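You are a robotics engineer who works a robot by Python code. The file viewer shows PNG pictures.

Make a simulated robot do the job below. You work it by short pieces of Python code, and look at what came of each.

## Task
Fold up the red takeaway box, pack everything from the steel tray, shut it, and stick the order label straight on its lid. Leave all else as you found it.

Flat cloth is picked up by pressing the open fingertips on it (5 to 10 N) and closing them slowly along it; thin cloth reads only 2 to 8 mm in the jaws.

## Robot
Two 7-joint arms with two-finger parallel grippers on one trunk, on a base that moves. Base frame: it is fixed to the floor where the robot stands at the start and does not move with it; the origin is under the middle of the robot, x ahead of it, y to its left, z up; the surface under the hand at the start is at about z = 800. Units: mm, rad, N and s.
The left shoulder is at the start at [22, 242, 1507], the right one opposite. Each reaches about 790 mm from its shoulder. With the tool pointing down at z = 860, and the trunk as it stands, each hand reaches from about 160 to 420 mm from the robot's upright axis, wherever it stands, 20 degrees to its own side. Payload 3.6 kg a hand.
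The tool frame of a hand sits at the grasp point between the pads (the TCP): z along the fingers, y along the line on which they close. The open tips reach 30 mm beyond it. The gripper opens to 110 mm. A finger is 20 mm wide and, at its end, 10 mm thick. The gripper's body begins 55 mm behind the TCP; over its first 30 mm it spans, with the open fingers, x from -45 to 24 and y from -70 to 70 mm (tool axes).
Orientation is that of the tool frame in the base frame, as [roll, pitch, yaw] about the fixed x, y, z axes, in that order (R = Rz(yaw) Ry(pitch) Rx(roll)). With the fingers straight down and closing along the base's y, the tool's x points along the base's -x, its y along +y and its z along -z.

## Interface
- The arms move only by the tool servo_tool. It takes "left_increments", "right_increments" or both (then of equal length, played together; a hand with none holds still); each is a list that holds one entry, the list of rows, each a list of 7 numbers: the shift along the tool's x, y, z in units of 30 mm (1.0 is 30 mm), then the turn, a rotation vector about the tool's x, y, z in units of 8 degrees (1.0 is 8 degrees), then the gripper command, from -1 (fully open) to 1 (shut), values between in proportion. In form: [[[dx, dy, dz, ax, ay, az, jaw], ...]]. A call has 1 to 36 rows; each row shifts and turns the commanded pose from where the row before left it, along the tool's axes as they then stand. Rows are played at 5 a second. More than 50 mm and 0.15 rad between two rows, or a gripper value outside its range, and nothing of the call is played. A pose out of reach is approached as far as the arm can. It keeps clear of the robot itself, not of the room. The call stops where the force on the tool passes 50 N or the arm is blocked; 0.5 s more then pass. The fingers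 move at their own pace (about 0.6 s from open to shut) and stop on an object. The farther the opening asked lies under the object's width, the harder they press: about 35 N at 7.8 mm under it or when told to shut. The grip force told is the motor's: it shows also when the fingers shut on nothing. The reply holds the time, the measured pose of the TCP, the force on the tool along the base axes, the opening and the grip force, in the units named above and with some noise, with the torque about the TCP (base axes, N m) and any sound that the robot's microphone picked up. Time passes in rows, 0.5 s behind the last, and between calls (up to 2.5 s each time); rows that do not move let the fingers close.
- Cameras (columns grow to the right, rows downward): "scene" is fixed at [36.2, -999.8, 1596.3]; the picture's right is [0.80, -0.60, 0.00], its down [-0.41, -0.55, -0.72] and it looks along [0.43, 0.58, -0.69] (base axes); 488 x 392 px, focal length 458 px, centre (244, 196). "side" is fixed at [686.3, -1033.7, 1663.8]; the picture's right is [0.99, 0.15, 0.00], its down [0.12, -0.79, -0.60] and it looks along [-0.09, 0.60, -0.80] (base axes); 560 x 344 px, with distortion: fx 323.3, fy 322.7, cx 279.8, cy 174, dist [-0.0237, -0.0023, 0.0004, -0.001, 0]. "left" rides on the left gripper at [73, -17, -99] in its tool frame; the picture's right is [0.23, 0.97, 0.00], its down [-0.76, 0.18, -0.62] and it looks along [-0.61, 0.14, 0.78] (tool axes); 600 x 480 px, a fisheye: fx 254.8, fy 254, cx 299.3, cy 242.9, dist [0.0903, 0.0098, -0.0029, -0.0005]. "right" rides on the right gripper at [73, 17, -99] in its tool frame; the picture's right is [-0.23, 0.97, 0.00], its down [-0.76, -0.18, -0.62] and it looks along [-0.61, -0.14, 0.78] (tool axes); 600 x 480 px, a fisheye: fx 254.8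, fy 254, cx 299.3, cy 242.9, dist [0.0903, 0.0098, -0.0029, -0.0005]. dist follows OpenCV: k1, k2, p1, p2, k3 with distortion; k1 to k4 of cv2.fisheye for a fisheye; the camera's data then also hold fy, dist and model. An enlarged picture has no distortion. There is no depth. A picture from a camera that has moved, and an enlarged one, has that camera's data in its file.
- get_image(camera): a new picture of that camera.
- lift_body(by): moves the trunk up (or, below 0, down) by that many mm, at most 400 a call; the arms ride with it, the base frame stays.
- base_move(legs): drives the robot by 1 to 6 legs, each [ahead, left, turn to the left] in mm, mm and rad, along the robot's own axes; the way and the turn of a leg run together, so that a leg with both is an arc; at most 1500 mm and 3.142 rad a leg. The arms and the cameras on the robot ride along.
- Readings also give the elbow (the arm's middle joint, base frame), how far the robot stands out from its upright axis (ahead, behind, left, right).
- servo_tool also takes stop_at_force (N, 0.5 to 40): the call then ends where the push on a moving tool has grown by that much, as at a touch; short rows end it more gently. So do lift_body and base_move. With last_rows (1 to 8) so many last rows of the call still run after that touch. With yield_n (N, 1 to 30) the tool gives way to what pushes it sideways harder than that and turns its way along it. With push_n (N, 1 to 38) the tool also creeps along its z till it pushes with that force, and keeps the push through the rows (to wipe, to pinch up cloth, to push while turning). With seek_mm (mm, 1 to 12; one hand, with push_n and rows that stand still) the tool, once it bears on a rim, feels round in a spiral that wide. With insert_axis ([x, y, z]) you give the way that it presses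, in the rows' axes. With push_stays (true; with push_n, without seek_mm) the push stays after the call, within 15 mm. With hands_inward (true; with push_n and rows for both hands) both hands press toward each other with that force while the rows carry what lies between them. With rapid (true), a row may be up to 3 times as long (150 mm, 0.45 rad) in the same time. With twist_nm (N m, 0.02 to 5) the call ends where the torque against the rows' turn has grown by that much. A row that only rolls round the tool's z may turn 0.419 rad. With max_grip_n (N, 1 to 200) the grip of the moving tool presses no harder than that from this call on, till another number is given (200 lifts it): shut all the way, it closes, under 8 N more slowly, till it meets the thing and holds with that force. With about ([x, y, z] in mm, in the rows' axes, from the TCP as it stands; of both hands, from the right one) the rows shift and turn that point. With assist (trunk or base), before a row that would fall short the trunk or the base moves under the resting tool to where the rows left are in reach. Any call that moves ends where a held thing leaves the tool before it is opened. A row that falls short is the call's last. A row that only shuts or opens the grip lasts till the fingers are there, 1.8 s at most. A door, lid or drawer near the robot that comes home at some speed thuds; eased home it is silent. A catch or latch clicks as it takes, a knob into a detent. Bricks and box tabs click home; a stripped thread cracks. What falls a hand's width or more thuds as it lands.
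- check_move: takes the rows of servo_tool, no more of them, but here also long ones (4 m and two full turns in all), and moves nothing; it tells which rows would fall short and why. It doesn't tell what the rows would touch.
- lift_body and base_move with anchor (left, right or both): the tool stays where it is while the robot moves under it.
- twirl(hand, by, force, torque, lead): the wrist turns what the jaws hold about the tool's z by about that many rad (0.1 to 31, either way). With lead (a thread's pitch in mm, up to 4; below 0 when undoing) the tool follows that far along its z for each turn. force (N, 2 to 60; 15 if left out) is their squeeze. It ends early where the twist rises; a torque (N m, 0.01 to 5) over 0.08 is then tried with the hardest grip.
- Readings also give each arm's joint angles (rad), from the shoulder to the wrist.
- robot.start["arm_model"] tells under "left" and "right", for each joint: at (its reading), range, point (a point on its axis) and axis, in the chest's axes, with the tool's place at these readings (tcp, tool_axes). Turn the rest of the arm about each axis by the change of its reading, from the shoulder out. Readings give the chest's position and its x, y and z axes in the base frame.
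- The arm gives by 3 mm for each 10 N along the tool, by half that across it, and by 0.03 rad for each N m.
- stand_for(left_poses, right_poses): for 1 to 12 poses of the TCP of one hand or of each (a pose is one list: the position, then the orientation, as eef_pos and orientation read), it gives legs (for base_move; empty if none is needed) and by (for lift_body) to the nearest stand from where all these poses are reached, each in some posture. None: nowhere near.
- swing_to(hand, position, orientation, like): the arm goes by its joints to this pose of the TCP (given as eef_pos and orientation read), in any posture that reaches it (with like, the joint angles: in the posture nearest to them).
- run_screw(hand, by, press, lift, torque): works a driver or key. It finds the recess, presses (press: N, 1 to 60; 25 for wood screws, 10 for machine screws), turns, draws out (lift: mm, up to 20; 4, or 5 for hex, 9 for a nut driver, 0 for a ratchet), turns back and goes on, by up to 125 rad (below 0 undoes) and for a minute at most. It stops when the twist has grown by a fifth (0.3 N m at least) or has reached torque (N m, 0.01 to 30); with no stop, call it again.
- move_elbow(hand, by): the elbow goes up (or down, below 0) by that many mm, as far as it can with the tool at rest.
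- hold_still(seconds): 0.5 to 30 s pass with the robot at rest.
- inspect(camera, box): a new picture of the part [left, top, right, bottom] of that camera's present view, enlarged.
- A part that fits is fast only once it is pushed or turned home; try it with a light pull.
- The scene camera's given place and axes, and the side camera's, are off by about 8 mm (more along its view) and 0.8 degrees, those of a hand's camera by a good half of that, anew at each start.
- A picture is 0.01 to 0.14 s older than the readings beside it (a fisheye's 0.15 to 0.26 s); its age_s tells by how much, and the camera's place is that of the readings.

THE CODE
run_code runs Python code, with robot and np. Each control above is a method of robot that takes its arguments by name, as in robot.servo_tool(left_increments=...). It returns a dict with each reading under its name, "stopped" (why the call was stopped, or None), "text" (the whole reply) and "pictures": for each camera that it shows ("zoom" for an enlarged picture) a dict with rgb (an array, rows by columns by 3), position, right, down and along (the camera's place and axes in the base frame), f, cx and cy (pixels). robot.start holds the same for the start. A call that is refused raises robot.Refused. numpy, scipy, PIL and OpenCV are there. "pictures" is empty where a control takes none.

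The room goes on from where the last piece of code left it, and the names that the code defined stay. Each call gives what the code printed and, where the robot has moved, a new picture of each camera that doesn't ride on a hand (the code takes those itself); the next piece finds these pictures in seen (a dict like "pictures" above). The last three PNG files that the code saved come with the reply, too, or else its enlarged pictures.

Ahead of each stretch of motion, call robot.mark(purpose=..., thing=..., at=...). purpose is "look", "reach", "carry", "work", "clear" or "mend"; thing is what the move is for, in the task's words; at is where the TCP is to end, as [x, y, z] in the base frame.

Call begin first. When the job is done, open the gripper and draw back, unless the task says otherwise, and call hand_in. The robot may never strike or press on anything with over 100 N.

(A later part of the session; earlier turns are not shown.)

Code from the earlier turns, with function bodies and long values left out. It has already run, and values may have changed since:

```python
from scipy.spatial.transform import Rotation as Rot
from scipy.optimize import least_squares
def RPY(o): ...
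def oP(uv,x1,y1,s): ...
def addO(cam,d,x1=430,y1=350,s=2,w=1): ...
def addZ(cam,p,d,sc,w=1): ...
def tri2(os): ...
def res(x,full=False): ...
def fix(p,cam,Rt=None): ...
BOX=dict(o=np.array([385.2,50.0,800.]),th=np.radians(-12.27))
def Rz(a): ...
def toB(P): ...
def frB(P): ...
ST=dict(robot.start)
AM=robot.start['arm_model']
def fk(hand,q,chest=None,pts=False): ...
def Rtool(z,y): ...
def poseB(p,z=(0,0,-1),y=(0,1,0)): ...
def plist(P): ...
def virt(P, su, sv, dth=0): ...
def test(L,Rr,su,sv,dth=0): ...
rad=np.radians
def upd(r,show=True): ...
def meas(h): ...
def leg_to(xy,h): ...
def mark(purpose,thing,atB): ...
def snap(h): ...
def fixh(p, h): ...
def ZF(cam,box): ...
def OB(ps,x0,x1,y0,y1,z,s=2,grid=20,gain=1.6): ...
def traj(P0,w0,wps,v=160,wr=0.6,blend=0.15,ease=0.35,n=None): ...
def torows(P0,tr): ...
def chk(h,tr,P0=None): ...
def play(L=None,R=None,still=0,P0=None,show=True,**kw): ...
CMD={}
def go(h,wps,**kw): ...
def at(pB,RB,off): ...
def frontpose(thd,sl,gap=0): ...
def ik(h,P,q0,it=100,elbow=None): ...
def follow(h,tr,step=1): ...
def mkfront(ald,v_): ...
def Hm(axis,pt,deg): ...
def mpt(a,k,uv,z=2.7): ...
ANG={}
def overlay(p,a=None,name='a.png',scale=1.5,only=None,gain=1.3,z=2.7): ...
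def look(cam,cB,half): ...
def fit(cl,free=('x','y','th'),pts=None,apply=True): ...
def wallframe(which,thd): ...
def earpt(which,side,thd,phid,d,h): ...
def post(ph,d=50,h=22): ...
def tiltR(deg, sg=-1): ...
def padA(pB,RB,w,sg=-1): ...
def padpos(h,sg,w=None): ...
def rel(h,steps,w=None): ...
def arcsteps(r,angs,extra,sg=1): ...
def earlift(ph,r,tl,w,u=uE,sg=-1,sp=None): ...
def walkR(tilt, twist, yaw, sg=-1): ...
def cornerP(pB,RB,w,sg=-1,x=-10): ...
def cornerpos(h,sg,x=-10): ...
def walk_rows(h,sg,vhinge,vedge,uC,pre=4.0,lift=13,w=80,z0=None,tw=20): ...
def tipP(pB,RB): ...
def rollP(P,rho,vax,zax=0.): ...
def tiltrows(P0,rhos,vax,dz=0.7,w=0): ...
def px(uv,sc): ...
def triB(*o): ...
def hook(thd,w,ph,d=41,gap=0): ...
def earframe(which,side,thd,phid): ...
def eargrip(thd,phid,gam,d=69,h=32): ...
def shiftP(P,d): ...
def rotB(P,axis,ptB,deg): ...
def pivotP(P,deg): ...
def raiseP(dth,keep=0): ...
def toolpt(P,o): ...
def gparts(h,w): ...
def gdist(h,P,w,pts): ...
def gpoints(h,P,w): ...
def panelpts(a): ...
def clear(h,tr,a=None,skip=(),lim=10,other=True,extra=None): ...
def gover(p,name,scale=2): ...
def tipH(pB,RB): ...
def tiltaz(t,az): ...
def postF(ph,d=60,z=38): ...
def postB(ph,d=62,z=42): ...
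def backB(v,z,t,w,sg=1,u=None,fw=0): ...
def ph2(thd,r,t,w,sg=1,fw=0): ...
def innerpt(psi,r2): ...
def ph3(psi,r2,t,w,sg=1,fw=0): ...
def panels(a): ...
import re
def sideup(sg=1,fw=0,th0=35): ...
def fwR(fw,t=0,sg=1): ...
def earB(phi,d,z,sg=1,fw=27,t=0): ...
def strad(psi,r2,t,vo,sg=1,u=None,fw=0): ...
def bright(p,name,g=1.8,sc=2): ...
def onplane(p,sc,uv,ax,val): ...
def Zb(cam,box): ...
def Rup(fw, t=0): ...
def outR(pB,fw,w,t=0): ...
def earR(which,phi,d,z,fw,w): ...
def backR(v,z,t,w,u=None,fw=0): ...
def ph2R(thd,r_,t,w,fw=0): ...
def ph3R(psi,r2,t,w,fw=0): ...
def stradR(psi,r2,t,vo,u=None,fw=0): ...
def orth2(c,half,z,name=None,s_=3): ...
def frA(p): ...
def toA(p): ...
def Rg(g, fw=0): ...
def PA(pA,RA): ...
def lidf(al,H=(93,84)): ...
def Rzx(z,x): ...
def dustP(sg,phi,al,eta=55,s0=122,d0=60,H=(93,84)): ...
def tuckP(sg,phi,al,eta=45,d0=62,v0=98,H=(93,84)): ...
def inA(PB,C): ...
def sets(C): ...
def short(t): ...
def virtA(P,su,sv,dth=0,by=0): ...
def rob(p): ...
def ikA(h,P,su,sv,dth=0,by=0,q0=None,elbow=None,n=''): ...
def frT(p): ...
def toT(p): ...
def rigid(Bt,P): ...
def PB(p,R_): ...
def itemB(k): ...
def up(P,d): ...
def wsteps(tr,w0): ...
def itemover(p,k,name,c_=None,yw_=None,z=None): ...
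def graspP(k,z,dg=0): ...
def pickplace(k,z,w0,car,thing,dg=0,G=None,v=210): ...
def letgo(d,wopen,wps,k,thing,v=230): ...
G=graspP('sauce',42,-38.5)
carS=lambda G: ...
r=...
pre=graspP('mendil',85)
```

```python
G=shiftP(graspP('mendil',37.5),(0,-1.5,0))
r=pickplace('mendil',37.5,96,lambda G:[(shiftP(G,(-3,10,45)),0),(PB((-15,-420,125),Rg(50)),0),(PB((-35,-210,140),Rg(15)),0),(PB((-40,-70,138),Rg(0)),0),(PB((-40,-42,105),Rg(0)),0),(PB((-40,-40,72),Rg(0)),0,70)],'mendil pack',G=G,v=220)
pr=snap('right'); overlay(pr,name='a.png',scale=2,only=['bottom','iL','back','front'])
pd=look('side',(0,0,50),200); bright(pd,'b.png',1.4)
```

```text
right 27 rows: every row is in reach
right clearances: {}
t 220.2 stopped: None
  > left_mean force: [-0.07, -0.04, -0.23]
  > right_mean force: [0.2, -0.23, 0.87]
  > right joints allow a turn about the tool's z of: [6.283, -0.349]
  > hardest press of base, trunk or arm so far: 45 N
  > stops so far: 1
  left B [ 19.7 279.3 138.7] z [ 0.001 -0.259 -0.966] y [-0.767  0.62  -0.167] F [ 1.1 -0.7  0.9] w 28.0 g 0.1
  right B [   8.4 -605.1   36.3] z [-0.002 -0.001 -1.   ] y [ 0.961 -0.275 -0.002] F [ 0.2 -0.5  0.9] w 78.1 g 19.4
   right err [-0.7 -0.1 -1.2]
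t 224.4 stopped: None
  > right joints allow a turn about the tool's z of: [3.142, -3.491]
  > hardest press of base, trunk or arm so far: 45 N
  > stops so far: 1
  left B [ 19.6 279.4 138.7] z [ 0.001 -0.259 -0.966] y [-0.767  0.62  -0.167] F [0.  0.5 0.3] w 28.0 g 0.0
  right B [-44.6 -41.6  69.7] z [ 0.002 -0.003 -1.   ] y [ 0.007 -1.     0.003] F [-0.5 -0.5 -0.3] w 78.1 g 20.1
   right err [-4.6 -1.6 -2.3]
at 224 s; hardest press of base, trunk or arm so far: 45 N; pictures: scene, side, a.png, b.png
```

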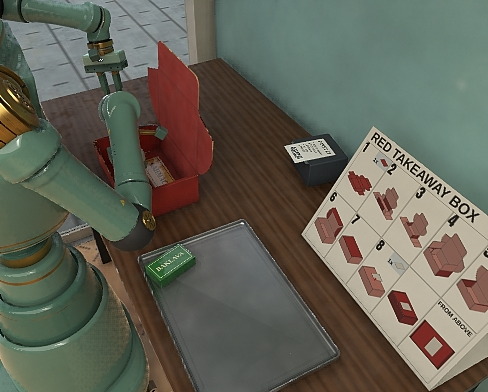

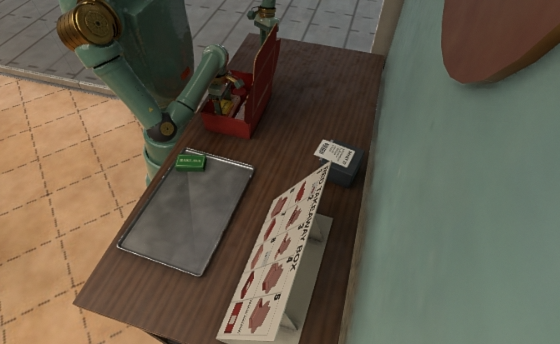

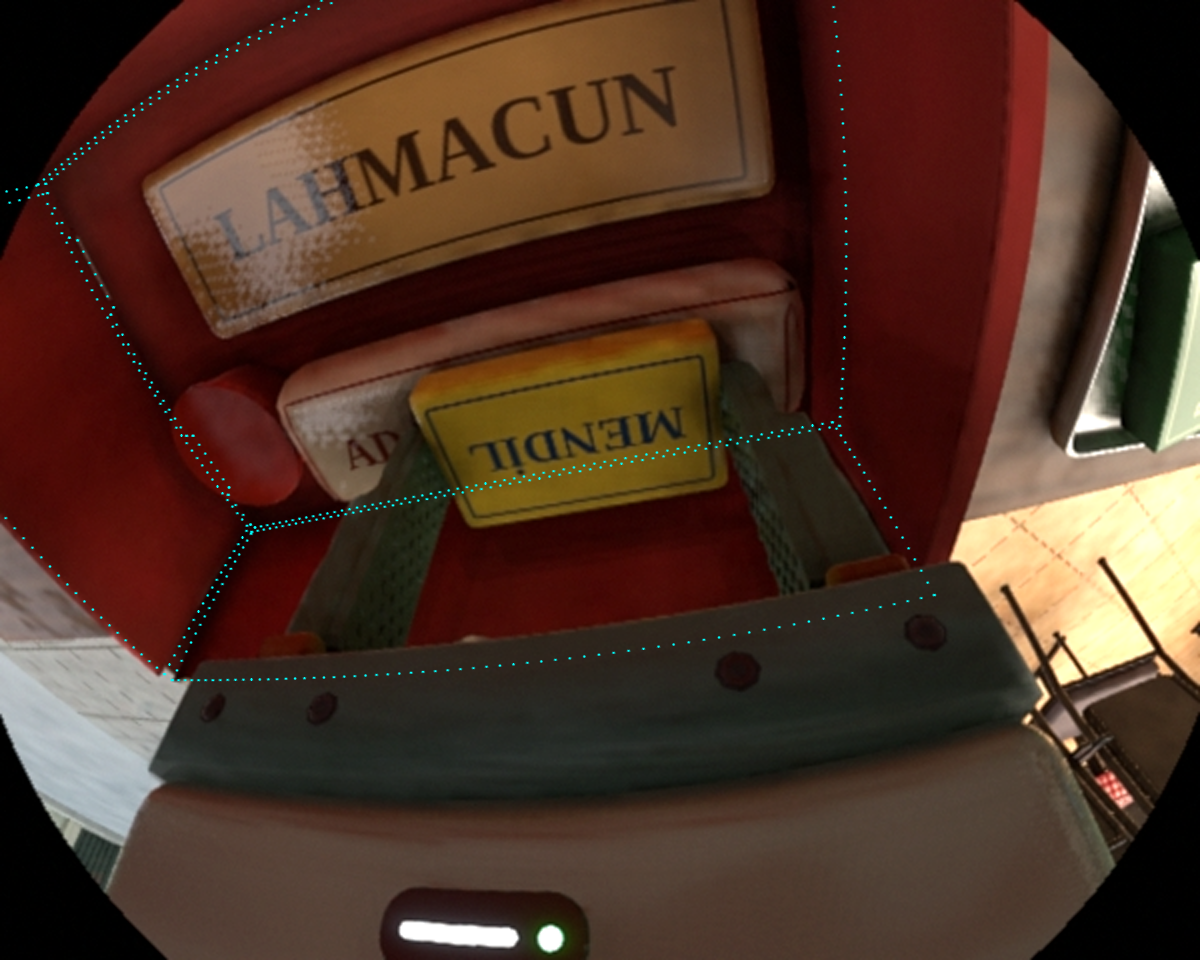

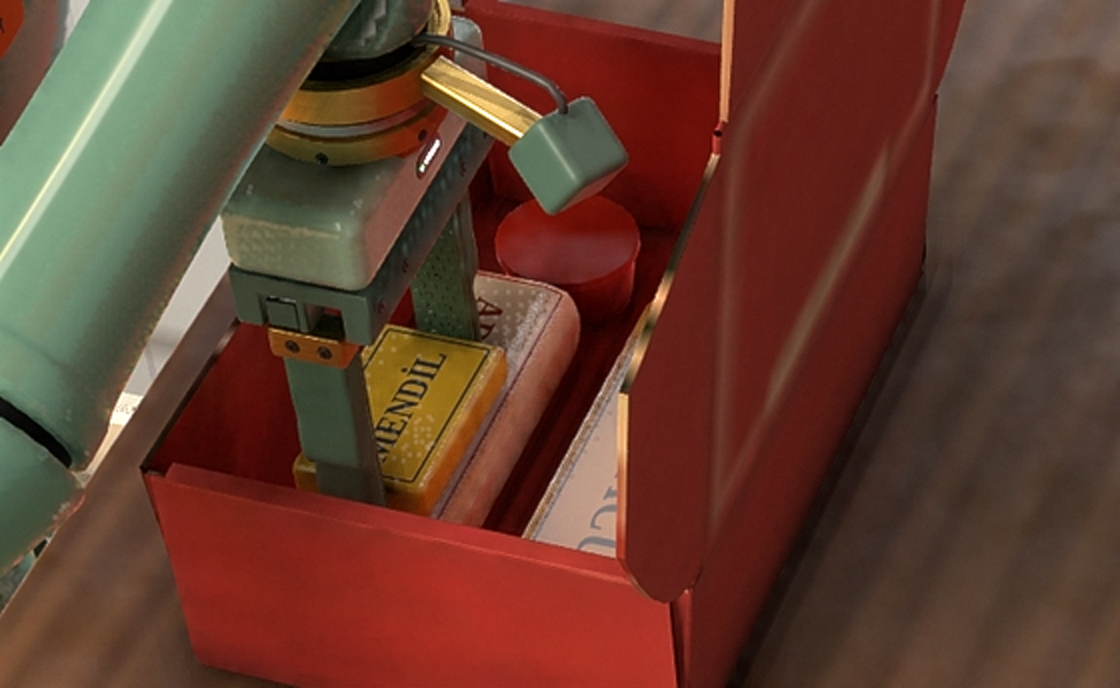

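```python
pre=graspP('baklava',95)
pr=letgo((4.5,0,-0.8),88,[(PB((-42,-70,135),Rg(0)),88),(PB((-52,-230,138),Rg(8)),78),(pre,72)],'baklava','baklava',v=220)
print(ST['right_joint angles'],toB(np.array(ST['right_elbow'])))
```

```text
right 14 rows: every row is in reach
right clearances: {'rR': (9.9, 'tip+', 6.5), 'iR': (9.9, 'tip+', 6.5)}
t 228.0 stopped: None
  > right joints allow a turn about the tool's z of: [3.84, -2.443]
  > hardest press of base, trunk or arm so far: 45 N
  > stops so far: 1
  left B [ 19.8 279.4 138.6] z [ 0.001 -0.259 -0.966] y [-0.767  0.62  -0.167] F [0.5 0.4 0. ] w 28.0 g 0.0
  right B [ -62.9 -300.1   93.9] z [-0.001 -0.001 -1.   ] y [ 0.247 -0.969  0.001] F [-0.8 -0.3 -0.9] w 71.9 g 0.1
   right err [-1.9  1.9 -1.1]
[-0.019, 0.754, -0.258, 2.429, 2.882, 2.51, -0.494] [-279.664 -478.004  205.3  ]
at 228 s; hardest press of base, trunk or arm so far: 45 N; pictures: scene, side, a.png, b.png
```

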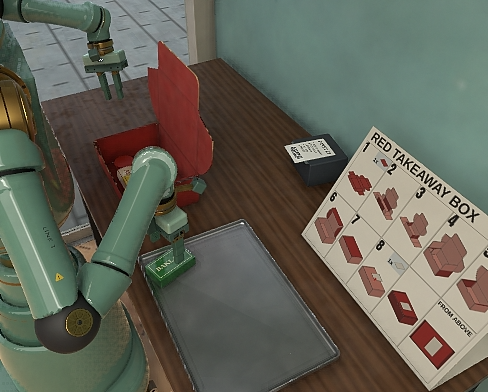

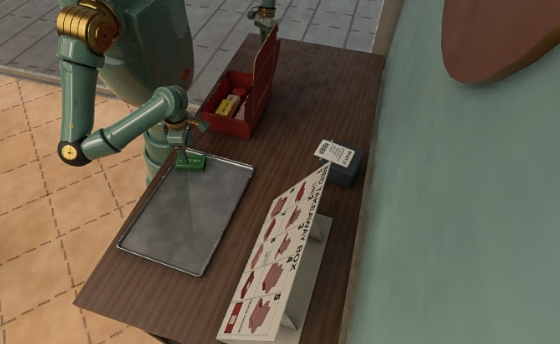

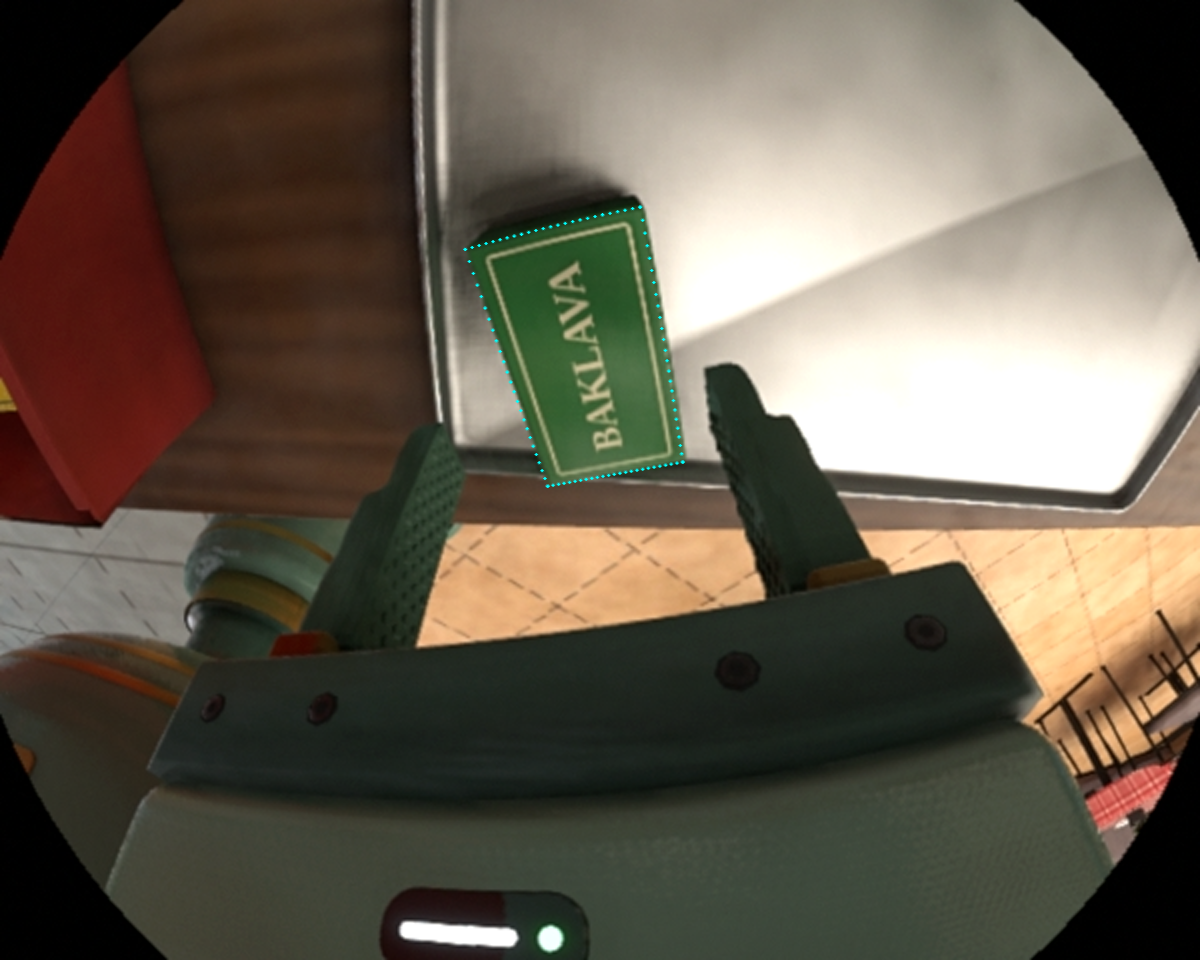

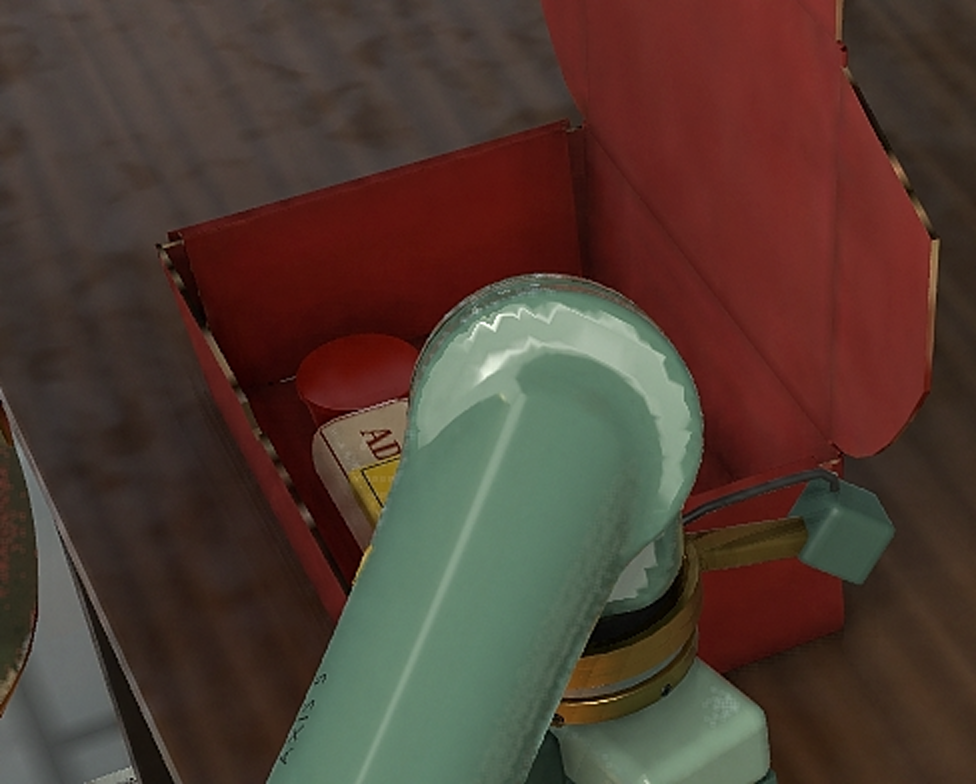

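```python
r=pickplace('baklava',42,72,lambda G:[(shiftP(G,(0,0,55)),0),(PB((-40,-255,143),Rg(40)),0),(PB((-5,-150,146),Rg(72)),0),(PB((24,-45,140),Rg(90)),0),(PB((31,-15,105),Rg(90)),0),(PB((31,-15,64),Rg(90)),0,80)],'baklava',v=200)
pr=snap('right'); overlay(pr,name='a.png',scale=2,only=['bottom','iL','back','front'])
print(ST['right_joint angles'])
```

```text
right 26 rows: every row is in reach
right clearances: {'lid': (5.4, 'rail', 18)}
t 230.8 stopped: None
  > left_mean force: [0.18, -0.02, 0.04]
  > right_mean force: [-0.22, -0.16, -0.13]
  > right joints allow a turn about the tool's z of: [2.094, -2.443]
  > hardest press of base, trunk or arm so far: 45 N
  > stops so far: 1
  left B [ 19.5 279.4 138.7] z [ 0.001 -0.259 -0.966] y [-0.767  0.62  -0.167] F [ 0.2 -1.  -0.4] w 28.0 g 0.1
  right B [ -60.7 -304.4   41.3] z [ 0.001  0.001 -1.   ] y [ 0.256 -0.967 -0.001] F [-0.5 -0.3  0.3] w 54.3 g 17.4
   right err [ 0.3 -2.5 -0.7]
t 234.8 stopped: None
  > right joints allow a turn about the tool's z of: [1.571, -1.745]
  > hardest press of base, trunk or arm so far: 45 N
  > stops so far: 1
  left B [ 19.7 279.5 138.5] z [ 0.001 -0.259 -0.966] y [-0.767  0.62  -0.167] F [-0.9 -0.5  0.1] w 28.0 g 0.1
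  right B [ 30.1 -17.6  63.3] z [-0.001  0.001 -1.   ] y [ 1.     0.005 -0.001] F [-0.5  0.8 -1.1] w 54.3 g 17.5
   right err [-0.9 -2.6 -0.7]
[0.641, 0.059, -1.009, 1.717, 2.67, 2.503, -1.442]
at 235 s; hardest press of base, trunk or arm so far: 45 N; pictures: scene, side, a.png
```

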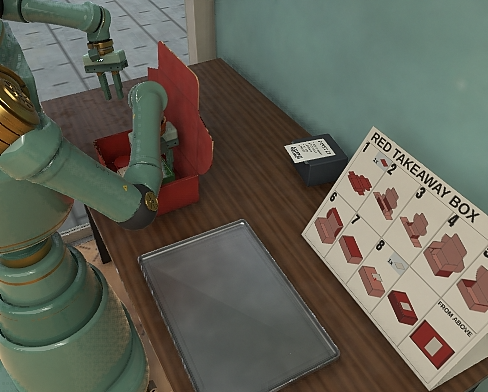

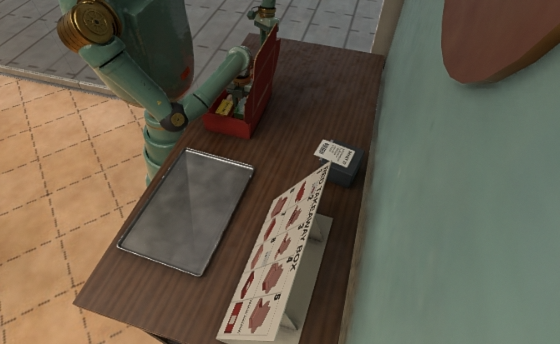

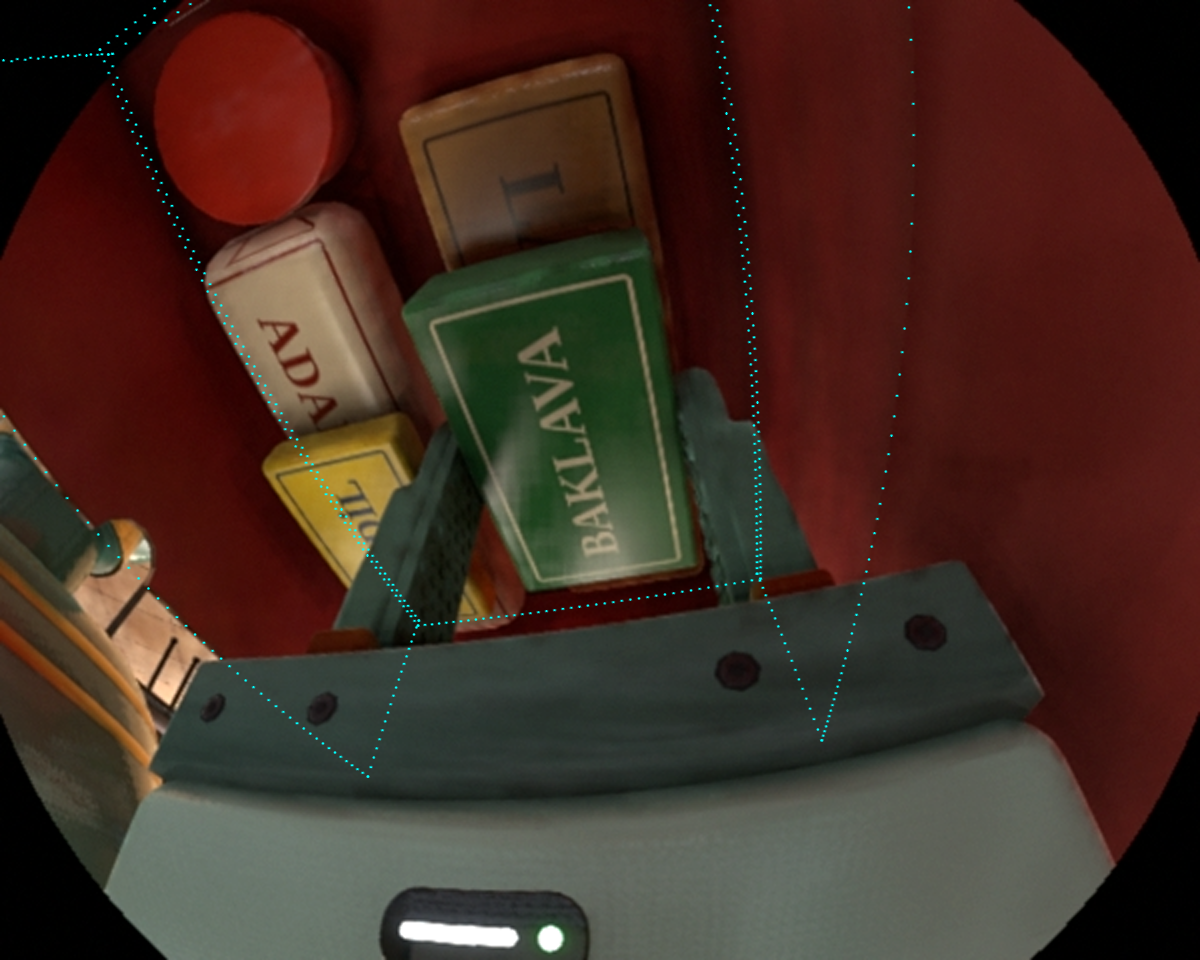

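```python
P=CMD['right']; P1=shiftP(P,(1.5,1,-2.8))
def tipB_(p,R_): return tipP(p,R_)
wp=[(shiftP(P1,(0,2,28)),62),(tipP((45,-12,68),Rg(90,17)),20),(tipP((66,-12,64),Rg(90,33)),0),(tipP((78,-12,61),Rg(90,40)),0,60),(tipP((170,-12,61),Rg(90,40)),0,65)]
trP=[P1+(0,)]*2+[P1+(62,)]*2+wsteps(traj(P1,62,wp,v=120,blend=0.1),62)
print(len(trP),[round(t[2]) for t in trP]); chk('right',trP,P); follow('right',trP,4)
clear('right',[(t[0],t[1],t[2] if i>3 else 62) for i,t in enumerate(trP[:13])],lim=15)
# lid poses with the box 85 mm deeper
H0=(92.2,84.1); al0=95.8
def PBs(P_,du=0): return PB(np.asarray(P_[0],float)+[du,0,0],P_[1])
def lerp(P_list,w=0): 
    return traj(P_list[0],w,[(p,w) for p in P_list[1:]],v=200,wr=0.7,blend=0.01,ease=0)
for by in (0,80):
    sh=lambda P_: shiftP(PBs(P_,85),(0.11*by,0,-by))
    Ls=[sh(tuckP(1,f,al0,H=H0)) for f in (0,35,70,105,55)]+[sh(dustP(1,f,a,H=H0)) for f,a in((0,al0),(45,al0),(92,93),(92,62))]
    Ls+=[up(Ls[-1],62)]
    Rs=[sh(dustP(-1,f,a,H=H0)) for f,a in((0,al0),(45,al0),(92,93),(92,62))]; Rs+=[up(Rs[-1],62)]
    print('by',by)
    chk('left',traj(meas('left'),0,[(p,0) for p in Ls],v=200,wr=0.7,blend=0.01,ease=0))
    chk('right',traj(meas('right'),0,[(PB((30,-150,200),Rg(90)),0)]+[(p,0) for p in Rs],v=200,wr=0.7,blend=0.01,ease=0))
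    follow('left',[p+(0,) for p in Ls]); follow('right',[p+(0,) for p in Rs])
```

```text
20 [0, 0, 62, 62, 62, 62, 46, 30, 17, 8, 0, 0, 0, 0, 0, 0, 0, 0, 0, 0]
right 20 rows: every row is in reach
1 [ 0.64  0.05 -1.    1.69  2.67  2.48 -1.44] 0.0 elb [-106. -257.  176.] wr [ 32. -14. 251.]
5 [ 0.65  0.05 -1.01  1.7   2.67  2.51 -1.44] 0.0 elb [-102. -258.  179.] wr [ 32. -14. 258.]
9 [ 0.64  0.1  -1.13  1.91  2.44  2.43 -1.31] 0.0 elb [-107. -272.  176.] wr [-26. -12. 274.]
13 [ 0.54  0.12 -1.18  1.88  2.26  2.05 -1.11] 0.0 elb [-137. -279.  159.] wr [-50. -12. 230.]
17 [ 0.59  0.09 -1.09  1.74  2.39  1.9  -1.1 ] 0.0 elb [-119. -268.  168.] wr [  1. -12. 229.]
20 [ 0.63  0.06 -1.04  1.65  2.45  1.83 -1.1 ] 0.0 elb [-109. -261.  174.] wr [ 29. -12. 229.]
right clearances: {'back': (-5.0, 'tip+', 13), 'lid': (3.9, 'rail', 4)}
by 0
left 51 rows: left hand would fall short: row 28, 29, 30, 31, 32, 33, 34, 35, 36 (row 28: joint 3, 7 at its end (1 is at the shoulder); short by 12.0 mm and 0.192 rad; the last pose is in reach with the trunk moved by 50.0 mm; with assist the robot looks for a place from which the rows are in reach)
right 27 rows: right hand would fall short: row 5, 17, 27 (row 5: joint 5, 6 at its end (1 is at the shoulder); short by 38.0 mm and 0.017 rad; the last pose is in reach with the trunk moved by 100.0 mm; with assist the robot looks for a place from which the rows are in reach)
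1 [ 1.27  0.59 -0.86  1.43  2.37 -1.82  2.94] 0.0 elb [-19. 372. 349.] wr [214. 232. 448.]
2 [ 0.93  0.75 -0.64  1.99  1.78 -1.42  2.67] 0.0 elb [-83. 415. 292.] wr [ 99. 232. 424.]
3 [ 0.44  0.73 -0.44  2.26  1.15 -0.93  2.17] 0.0 elb [-172.  416.  220.] wr [ 18. 232. 338.]
4 [ 0.26  0.78 -0.61  2.09  0.83  0.    1.35] 0.0 elb [-216.  424.  211.] wr [  1. 232. 221.]
5 [ 0.61  0.7  -0.44  2.19  1.42 -1.25  2.42] 0.0 elb [-133.  408.  235.] wr [ 46. 232. 381.]
6 [ 1.07  0.71 -0.83  1.42  2.25 -1.89  2.76] 0.0 elb [-58. 402. 312.] wr [205. 291. 360.]
7 [ 1.39  1.02 -1.45  2.02  1.65 -1.16  3.  ] 0.0 elb [-94. 467. 389.] wr [ 86. 242. 372.]
8 [ 0.49 -0.4   0.15  2.24 -0.15 -2.21  3.  ] 176.1 elb [-142.   99.  181.] wr [ 33. 193. 390.]
9 [-0.39 -0.4  -0.18  2.39 -0.02 -0.94  3.  ] 15.0 elb [-386.   90.  173.] wr [-107.  127.  240.]
10 [-0.63 -0.4  -0.33  2.51 -0.07 -0.92  3.  ] 39.8 elb [-447.   87.  210.] wr [-162.  112.  252.]
1 [ 0.83  0.16 -0.13  1.44  2.86  2.79 -2.29] 0.0 elb [ -51. -314.  228.] wr [ 205. -291.  360.]
2 [ 0.54 -0.05 -0.05  2.01  2.36  2.77 -1.64] 0.0 elb [-119. -250.  169.] wr [  86. -241.  372.]
3 [ 0.34 -0.4  -0.3   2.13  1.73  2.39 -0.86] 0.0 elb [-184. -137.  169.] wr [  23. -116.  370.]
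4 [-0.16 -0.04 -0.59  2.3   2.1   1.29  0.13] 0.0 elb [-337. -238.  132.] wr [-102. -116.  250.]
5 [-0.32 -0.05 -0.7   2.48  1.95  1.33  0.07] 0.0 elb [-387. -233.  146.] wr [-157. -115.  278.]
by 80
left 51 rows: left hand would fall short: row 28, 29, 30, 31, 32, 33, 34, 35, 36 (row 28: joint 3, 7 at its end (1 is at the shoulder); short by 12.0 mm and 0.192 rad; another posture of the arm reaches the last pose; with assist the robot looks for a place from which the rows are in reach)
right 27 rows: right hand would fall short: row 5, 14, 17 (row 5: joint 5, 6 at its end (1 is at the shoulder); short by 36.0 mm and 0.017 rad; the last pose is in reach with the trunk moved by 50.0 mm; with assist the robot looks for a place from which the rows are in reach)
1 [ 1.12  0.55 -0.83  1.35  2.24 -1.75  2.76] 0.0 elb [-30. 360. 308.] wr [223. 232. 368.]
2 [ 0.75  0.7  -0.63  1.91  1.65 -1.3   2.46] 0.0 elb [-107.  403.  252.] wr [107. 232. 344.]
3 [ 0.3   0.67 -0.47  2.09  1.13 -0.72  1.87] 0.0 elb [-201.  401.  196.] wr [ 26. 232. 258.]
4 [ 0.45  0.83 -1.    1.83  0.86  0.4   1.14] 0.0 elb [-184.  430.  228.] wr [  9. 232. 141.]
5 [ 0.44  0.63 -0.44  2.06  1.33 -1.09  2.16] 0.0 elb [-167.  391.  201.] wr [ 54. 232. 301.]
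6 [ 0.95  0.61 -0.78  1.25  2.09 -1.81  2.55] 0.0 elb [-62. 378. 275.] wr [214. 291. 280.]
7 [ 0.53 -0.4   0.46  1.89  0.97 -2.52  3.  ] 7.0 elb [-133.  106.  182.] wr [ 95. 246. 293.]
8 [ 0.28 -0.4   0.17  2.11 -0.07 -1.85  3.  ] 136.2 elb [-199.   99.  158.] wr [ 40. 186. 296.]
9 [-0.38 -0.4  -0.08  2.14 -0.01 -0.65  3.  ] 10.1 elb [-383.   93.  171.] wr [-96. 125. 165.]
10 [-0.6  -0.4  -0.19  2.33 -0.03 -0.64  3.  ] 5.5 elb [-440.   91.  202.] wr [-152.  120.  194.]
1 [ 0.76  0.06 -0.02  1.27  2.86  2.53 -2.31] 0.0 elb [ -66. -287.  208.] wr [ 214. -291.  280.]
2 [ 0.42 -0.25  0.12  1.88  2.44  2.36 -1.65] 0.0 elb [-157. -193.  159.] wr [  95. -241.  292.]
3 [ 0.19 -0.4  -0.24  2.    2.04  1.93 -0.56] 0.0 elb [-224. -138.  157.] wr [  32. -116.  290.]
4 [-0.31 -0.22 -0.38  2.06  2.25  0.78  0.19] 0.0 elb [-374. -186.  151.] wr [ -93. -116.  170.]
5 [-0.51 -0.22 -0.46  2.25  2.18  0.78  0.17] 0.0 elb [-429. -184.  176.] wr [-149. -115.  198.]
at 235 s; hardest press of base, trunk or arm so far: 45 N; pictures: scene, side
```

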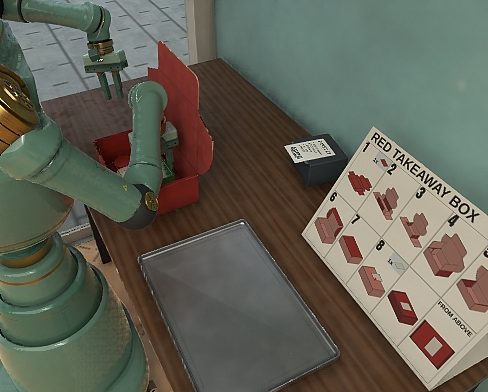

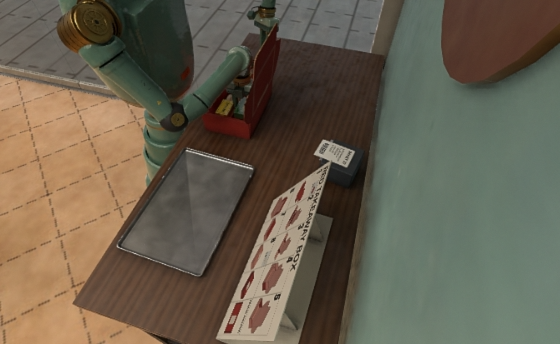

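```python
def flip(P_): return (P_[0],P_[1]@np.diag([-1.,-1.,1.]))
def rowsof(h,Ps,P0=None): return traj(P0 or meas(h),0,[(p,0) for p in Ps],v=200,wr=0.7,blend=0.01,ease=0)
def chk2(h,tr):
    idx=np.unique(np.linspace(0,len(tr)-1,36).round().astype(int)) if len(tr)>36 else np.arange(len(tr))
    t=robot.check_move(**{h+'_increments':[torows(meas(h),[tr[i] for i in idx])]})['text']
    m=re.search(r'fall short: row ([\d, ]+)',t)
    if m:
        rows=[int(x) for x in m[1].replace(' ','').strip(',').split(',')]
        print('   ',h,'short at',[toB(tr[idx[i-1]][0]).round(0).tolist() for i in rows][:6],re.search(r'\((row.*?;.*?);',t)[1])
    else: print('   ',h,'ok')
for by in (0,80):
  for eta in (40,48):
    sh=lambda P_: shiftP(PBs(P_,85),(0.11*by,0,-by))
    print('by',by,'eta',eta)
    Ls=[flip(sh(tuckP(1,f,al0,H=H0))) for f in (0,35,70,105,55)]+[flip(sh(dustP(1,f,a,eta,H=H0))) for f,a in((0,al0),(45,al0),(92,93),(92,62))]
    Ls=[shiftP(PB((60,290,220),Rot.from_euler('x',-rad(30)).as_matrix()@Rg(160)),(0,0,-by))]+Ls+[up(Ls[-1],62)]
    Rs=[sh(dustP(-1,f,a,eta,H=H0)) for f,a in((0,al0),(45,al0),(92,93),(92,62))]; Rs=[shiftP(PB((70,-130,150),Rg(90,20)),(0,0,-by)),up(Rs[0],65)]+Rs+[up(Rs[-1],62)]
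    chk2('left',rowsof('left',Ls)); chk2('right',rowsof('right',Rs))
    if by==0 and eta==40: follow('left',rowsof('left',Ls),5); follow('right',rowsof('right',Rs),3)
```

```text
by 0 eta 40
    left short at [[6.0, 118.0, 177.0]] row 36: the arm would meet the robot's body; short by 11.0 mm and 0.017 rad
    right short at [[177.0, -218.0, 234.0], [194.0, -230.0, 246.0], [165.0, -172.0, 208.0], [150.0, -166.0, 209.0], [141.0, -153.0, 210.0], [129.0, -130.0, 209.0]] row 10: joint 5, 6 at its end (1 is at the shoulder); short by 18.0 mm and 0.087 rad
1 [ 0.56  1.28 -0.7   2.15  1.9  -1.57  1.93] 0.0 elb [-208.  510.  352.] wr [ 21. 335. 330.]
6 [ 0.56  1.3  -0.56  2.07  2.12 -1.58  1.12] 0.0 elb [-210.  513.  361.] wr [ 40. 367. 365.]
11 [ 0.76  1.06 -0.52  1.92  2.3  -1.83  0.61] 0.0 elb [-155.  482.  322.] wr [ 91. 350. 400.]
16 [ 1.05  0.6  -0.57  1.6   2.31 -2.04  0.16] 0.0 elb [-45. 378. 301.] wr [182. 262. 436.]
21 [ 0.83  0.46 -0.34  1.89  1.89 -1.93 -0.29] 0.0 elb [-66. 345. 244.] wr [122. 232. 433.]
26 [ 0.32  0.22 -0.06  2.25  1.35 -1.55 -1.12] 0.0 elb [-182.  282.  146.] wr [ 22. 232. 346.]
31 [ 0.03  0.06  0.02  2.11  1.56 -0.97 -2.41] 0.0 elb [-270.  235.  125.] wr [  0. 232. 228.]
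36 [ 0.38  0.27 -0.1   2.22  1.39 -1.59 -1.  ] 0.0 elb [-166.  296.  156.] wr [ 32. 232. 358.]
41 [ 0.66  0.51 -0.23  1.79  1.95 -1.88 -0.51] 0.0 elb [-107.  362.  218.] wr [131. 287. 364.]
46 [ 0.66  0.61 -0.3   1.67  2.02 -1.81 -0.2 ] 0.0 elb [-115.  387.  230.] wr [146. 315. 333.]
51 [ 0.42  0.59 -0.32  2.2   1.26 -1.64  0.63] 0.0 elb [-169.  383.  195.] wr [ 33. 236. 342.]
56 [ 0.35  0.3  -0.61  2.33  0.52 -2.06  1.36] 0.0 elb [-178.  292.  150.] wr [-30. 115. 324.]
61 [ 0.01  0.62 -1.06  2.43 -0.6  -1.56  1.71] 0.0 elb [-286.  378.  170.] wr [-179.  113.  216.]
1 [ 0.67  0.16 -1.01  1.86  2.65  2.53 -1.45] 0.0 elb [ -99. -293.  182.] wr [ 23. -47. 275.]
4 [ 0.7   0.42 -0.88  2.17  2.66  2.51 -1.49] 0.0 elb [ -99. -373.  204.] wr [  11. -138.  332.]
7 [ 0.6   0.27 -0.28  1.97  2.86  2.62 -1.97] 0.0 elb [-109. -343.  186.] wr [  96. -248.  367.]
10 [ 0.78  0.21  0.02  1.55  2.86  2.86 -2.39] 11.8 elb [ -65. -334.  219.] wr [ 180. -349.  372.]
13 [ 0.75  0.04  0.14  1.46  2.82  2.83 -2.39] 0.0 elb [ -67. -283.  207.] wr [ 192. -326.  328.]
16 [ 0.58 -0.18  0.27  1.86  2.57  2.73 -2.09] 0.0 elb [-113. -218.  176.] wr [ 113. -302.  336.]
19 [ 0.41 -0.4   0.22  2.15  2.43  2.41 -1.7 ] 0.0 elb [-163. -151.  171.] wr [  46. -254.  342.]
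22 [ 0.22 -0.4  -0.11  2.26  2.33  1.98 -1.01] 0.0 elb [-217. -142.  157.] wr [   3. -181.  341.]
25 [ 0.05 -0.38 -0.39  2.25  2.07  1.67 -0.44] 0.0 elb [-266. -140.  151.] wr [ -33. -115.  321.]
28 [-0.3  -0.14 -0.5   2.24  2.09  0.81  0.3 ] 0.0 elb [-375. -207.  146.] wr [-111. -115.  218.]
30 [-0.58 -0.15 -0.56  2.35  1.89  0.59  0.52] 0.0 elb [-452. -204.  185.] wr [-179. -113.  216.]
by 0 eta 48
    left short at [[9.0, 118.0, 185.0]] row 36: the arm would meet the robot's body; short by 20.0 mm and 0.017 rad
    right short at [[174.0, -210.0, 236.0], [194.0, -225.0, 253.0], [151.0, -166.0, 209.0], [9.0, -118.0, 185.0]] row 9: joint 5, 6 at its end (1 is at the shoulder); short by 10.0 mm and 0.052 rad
by 80 eta 40
    left ok
    right short at [[175.0, -172.0, 128.0], [167.0, -169.0, 129.0], [160.0, -166.0, 129.0], [154.0, -161.0, 130.0], [150.0, -153.0, 130.0], [146.0, -146.0, 129.0]] row 15: the arm would meet the robot's body; short by 4.0 mm and 0.052 rad
by 80 eta 48
    left ok
    right short at [[168.0, -169.0, 129.0], [154.0, -161.0, 130.0], [146.0, -146.0, 129.0], [138.0, -131.0, 129.0]] row 15: the arm would meet the robot's body; short by 3.0 mm and 0.052 rad
at 235 s; hardest press of base, trunk or arm so far: 45 N; pictures: scene, side
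```

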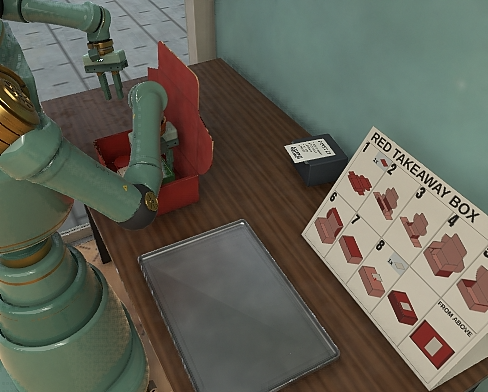

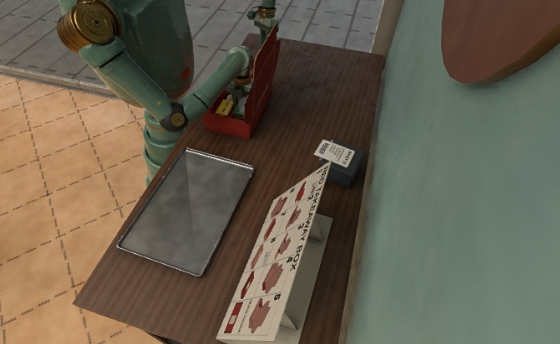

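```python
for by in (80,130,180):
  sh=lambda P_: shiftP(PBs(P_,85),(0.11*by,0,-by))
  Ls=[flip(sh(tuckP(1,f,al0,H=H0))) for f in (0,35,70,105,55)]+[flip(sh(dustP(1,f,a,48,H=H0))) for f,a in((0,al0),(45,al0),(92,93),(92,62))]
  Ls=[shiftP(PB((60,290,220),Rot.from_euler('x',-rad(30)).as_matrix()@Rg(160)),(0,0,-by))]+[up(Ls[0],65)]+Ls+[up(Ls[-1],62)]
  print('by',by); chk2('left',rowsof('left',Ls))
  for eta in (50,56,62):
    print(' eta',eta)
    Rs=[sh(dustP(-1,f,a,eta,H=H0)) for f,a in((0,al0),(30,al0),(60,95),(92,93),(92,62))]; Rs=[shiftP(PB((70,-130,150),Rg(90,20)),(0,0,-by)),up(Rs[0],65)]+Rs+[up(Rs[-1],62)]
    chk2('right',rowsof('right',Rs))
```

```text
by 80
    left ok
 eta 50
    right short at [[166.0, -171.0, 129.0], [147.0, -154.0, 130.0], [137.0, -131.0, 129.0]] row 15: the arm would meet the robot's body; short by 4.0 mm and 0.07 rad
 eta 56
    right short at [[154.0, -161.0, 129.0], [126.0, -120.0, 124.0]] row 16: the arm would meet the robot's body; short by 8.0 mm and 0.122 rad
 eta 62
    right short at [[147.0, -154.0, 130.0]] row 17: the arm would meet the robot's body; short by 5.0 mm and 0.07 rad
by 130
    left ok
 eta 50
    right short at [[172.0, -172.0, 79.0], [159.0, -160.0, 80.0], [153.0, -155.0, 80.0], [149.0, -148.0, 80.0], [146.0, -140.0, 80.0], [143.0, -132.0, 79.0]] row 15: the arm would meet the robot's body; short by 8.0 mm and 0.122 rad
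 eta 56
    right short at [[167.0, -167.0, 79.0], [149.0, -149.0, 80.0], [132.0, -120.0, 74.0]] row 15: the arm would meet the robot's body; short by 8.0 mm and 0.122 rad
 eta 62
    right short at [[159.0, -160.0, 80.0], [143.0, -132.0, 79.0]] row 16: the arm would meet the robot's body; short by 8.0 mm and 0.122 rad
by 180
    left ok
 eta 50
    right short at [[183.0, -175.0, 28.0], [176.0, -171.0, 29.0], [170.0, -165.0, 29.0], [164.0, -160.0, 30.0], [158.0, -154.0, 30.0], [154.0, -147.0, 30.0]] row 15: the arm would meet the robot's body; short by 4.0 mm and 0.052 rad
 eta 56
    right short at [[177.0, -172.0, 29.0], [171.0, -166.0, 29.0], [165.0, -160.0, 30.0], [159.0, -155.0, 30.0], [154.0, -148.0, 30.0], [151.0, -140.0, 30.0]] row 15: the arm would meet the robot's body; short by 4.0 mm and 0.052 rad
 eta 62
    right short at [[170.0, -166.0, 29.0], [154.0, -147.0, 30.0]] row 16: the arm would meet the robot's body; short by 8.0 mm and 0.122 rad
at 235 s; hardest press of base, trunk or arm so far: 45 N; pictures: scene, side
```

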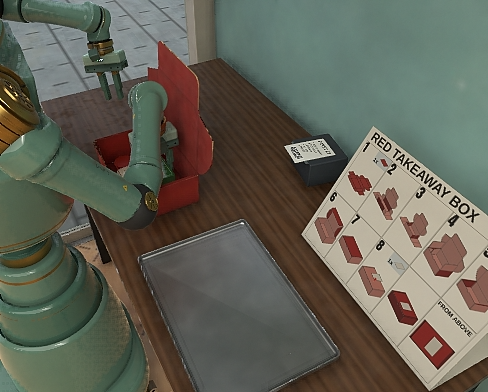

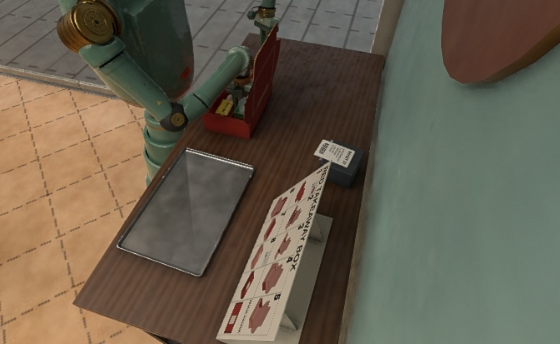

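```python
def swivel(h,P,q0):
    sols=[]
    q,e,ea,Pt=ik(h,P,q0,it=200)
    for tgt in [(-100,v_,z_) for v_,z_ in((-150,100),(-250,100),(-330,150),(-400,200),(-470,280),(-500,380))]:
        tg=frB((tgt[0],tgt[1] if h=='right' else -tgt[1],tgt[2]))
        qq=np.array(q0,float)
        rg=np.array(AM[h]['range'])
        def res(x):
            p,Rm,Pt,A=fk(h,x,pts=True)
            return np.concatenate([(p-P[0]),200*Rot.from_matrix(P[1]@Rm.T).as_rotvec(),0.01*(Pt[3]-tg)])
        so=least_squares(res,np.clip(q,rg[:,0]+.03,rg[:,1]-.03),bounds=(rg[:,0]+.02,rg[:,1]-.02))
        p,Rm,Pt,A=fk(h,so.x,pts=True)
        sols.append((toB(Pt[3]).round(0).tolist(),round(np.linalg.norm(so.fun[:6]),1),so.x.round(2)))
    return sols
by=80; sh=lambda P_: shiftP(PBs(P_,85),(0.11*by,0,-by))
q=ST['right_joint angles']
for f,a in((0,al0),(30,al0),(60,95),(92,93),(92,62)):
    so=swivel('right',sh(dustP(-1,f,a,50,H=H0)),q); q=so[2][2]
    print(f,a); [print('    ',*x) for x in so[1::2]]
```

```text
0 95.8
     [-67.0, -265.0, 207.0] 0.0 [ 0.75 -0.02  0.15  1.25  2.69  2.63 -2.49]
     [-68.0, -279.0, 206.0] 0.0 [ 0.75  0.03  0.08  1.25  2.84  2.55 -2.38]
     [-68.0, -279.0, 206.0] 0.0 [ 0.75  0.03  0.08  1.25  2.84  2.55 -2.38]
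30 95.8
     [-139.0, -252.0, 158.0] 0.0 [ 0.47 -0.06  0.09  1.74  2.84  2.31 -1.72]
     [-139.0, -252.0, 158.0] 0.0 [ 0.47 -0.06  0.09  1.74  2.84  2.31 -1.72]
     [-139.0, -252.0, 158.0] 0.0 [ 0.47 -0.06  0.09  1.74  2.84  2.31 -1.72]
60 95
     [-191.0, -265.0, 137.0] 0.0 [ 0.29  0.01 -0.19  2.02  2.76  1.97 -0.86]
     [-186.0, -291.0, 140.0] 0.0 [ 0.31  0.1  -0.26  2.02  2.84  1.93 -0.75]
     [-186.0, -291.0, 140.0] 0.1 [ 0.31  0.1  -0.26  2.02  2.84  1.93 -0.75]
92 93
     [-172.0, -285.0, 144.0] 0.0 [ 0.37  0.11 -0.63  2.03  2.3   2.05 -0.05]
     [-92.0, -374.0, 210.0] 0.0 [ 0.74  0.43 -1.07  2.02  2.65  2.03  0.47]
     [-54.0, -395.0, 260.0] 0.0 [ 0.98  0.51 -1.34  2.02  2.84  1.94  0.75]
92 62
     [-169.0, -396.0, 174.0] 0.0 [ 0.48  0.52 -1.36  2.03  1.91  1.71  0.98]
     [-108.0, -399.0, 211.0] 0.0 [ 0.76  0.53 -1.68  2.03  1.94  1.92  1.09]
     [-50.0, -382.0, 256.0] 0.0 [ 1.04  0.46 -2.    2.03  2.    2.12  1.23]
at 235 s; hardest press of base, trunk or arm so far: 45 N; pictures: none, as the robot has not moved
```

```python
for by in (40,80,120):
  sh=lambda P_: shiftP(PBs(P_,85),(0.11*by,0,-by))
  for eta in (50,57):
    P0_=sh(dustP(-1,0,al0,eta,H=H0))
    Rs=[shiftP(PB((70,-130,150),Rg(90,20)),(0,0,-by)),shiftP(up(P0_,65),(-60,20,-10)),up(P0_,65),P0_]+[sh(dustP(-1,f,al0-3*f/92,eta,H=H0)) for f in np.linspace(4,92,22)]+[sh(dustP(-1,92,a,eta,H=H0)) for a in np.linspace(88,62,7)]
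    Rs+=[up(Rs[-1],30),up(Rs[-1],62)]
    print(by,eta,end=''); chk2('right',[p+(0,) for p in Rs])
```

```text
40 50    right short at [[139.0, -204.0, 205.0], [199.0, -224.0, 215.0], [151.0, -167.0, 169.0], [14.0, -119.0, 147.0]] row 2: joint 5, 6 at its end (1 is at the shoulder); short by 16.0 mm and 0.105 rad
40 57    right short at [[139.0, -197.0, 210.0], [199.0, -217.0, 220.0], [17.0, -119.0, 154.0]] row 2: joint 5, 6 at its end (1 is at the shoulder); short by 16.0 mm and 0.087 rad
80 50    right short at [[163.0, -172.0, 128.0], [18.0, -119.0, 107.0]] row 12: the arm would meet the robot's body; short by 4.0 mm and 0.07 rad
80 57    right short at [[22.0, -119.0, 114.0]] row 35: the arm would meet the robot's body; short by 11.0 mm and 0.0 rad
120 50    right short at [[160.0, -167.0, 89.0], [157.0, -164.0, 89.0], [153.0, -160.0, 89.0], [150.0, -157.0, 89.0], [148.0, -153.0, 89.0], [145.0, -150.0, 89.0]] row 14: the arm would meet the robot's body; short by 5.0 mm and 0.07 rad
120 57    right short at [[164.0, -170.0, 89.0]] row 13: the arm would meet the robot's body; short by 4.0 mm and 0.07 rad
at 235 s; hardest press of base, trunk or arm so far: 45 N; pictures: scene, side
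```

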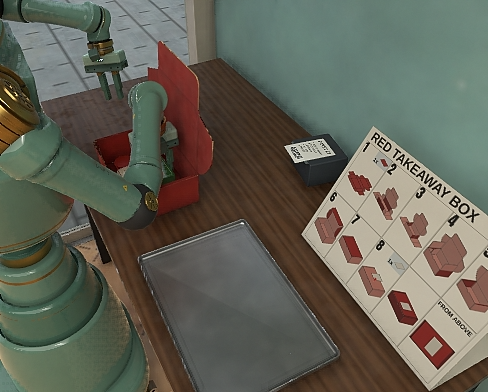

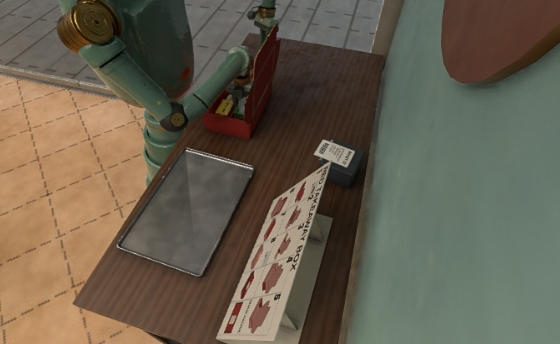

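```python
import inspect as _insp
print(BOX, ANG, H0, al0)
print(CMD)
print(len(trP))
for t in trP: 
    print(t if not isinstance(t,tuple) else [np.round(x,2).tolist() if hasattr(x,'shape') and np.ndim(x)==1 else (round(float(x),1) if np.ndim(x)==0 else '.') for x in t])
```

```text
{'o': array([ 402.558, -101.725,  800.   ]), 'th': np.float64(-0.13891385479228804)} {'front': np.float64(86.97338093430709), 'eFR': 90, 'eBR': 90, 'back': np.float64(85.71602634074561), 'lid': np.float64(-1.485089524582687), 'eFL': 90, 'eBL': 90, 'rho': 0, 'oR': 90, 'oL': 90, 'iL': 180, 'iR': 180} (92.2, 84.1) 95.8
{'left': (array([ 460.186,  173.492, 1020.   ]), array([[-0.741, -0.671, -0.036],
       [-0.642,  0.723, -0.256],
       [ 0.198, -0.166, -0.966]])), 'right': (array([ 431.182, -120.873,  864.   ]), array([[ 0.138,  0.99 ,  0.   ],
       [ 0.99 , -0.138,  0.   ],
       [ 0.   ,  0.   , -1.   ]]))}
20
[[432.81, -120.09, 861.2], '.', 0.0]
[[432.81, -120.09, 861.2], '.', 0.0]
[[432.81, -120.09, 861.2], '.', 62.0]
[[432.81, -120.09, 861.2], '.', 62.0]
[[432.88, -119.63, 867.73], '.', 62.0]
[[433.28, -118.54, 884.08], '.', 62.0]
[[434.47, -118.31, 891.85], '.', 46.3]
[[436.07, -118.53, 894.78], '.', 29.8]
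[[439.44, -119.0, 894.97], '.', 16.8]
[[444.88, -119.76, 892.1], '.', 7.9]
[[451.27, -120.65, 888.51], '.', 0.0]
[[460.36, -121.92, 884.88], '.', 0.0]
[[472.36, -123.6, 884.0], '.', 0.0]
[[485.07, -125.38, 883.98], '.', 0.0]
[[497.8, -127.16, 883.98], '.', 0.0]
[[510.52, -128.94, 883.98], '.', 0.0]
[[523.25, -130.72, 883.98], '.', 0.0]
[[535.98, -132.5, 883.98], '.', 0.0]
[[546.57, -133.98, 883.98], '.', 0.0]
[[550.16, -134.48, 883.98], '.', 0.0]
at 235 s; hardest press of base, trunk or arm so far: 45 N; pictures: none, as the robot has not moved
```

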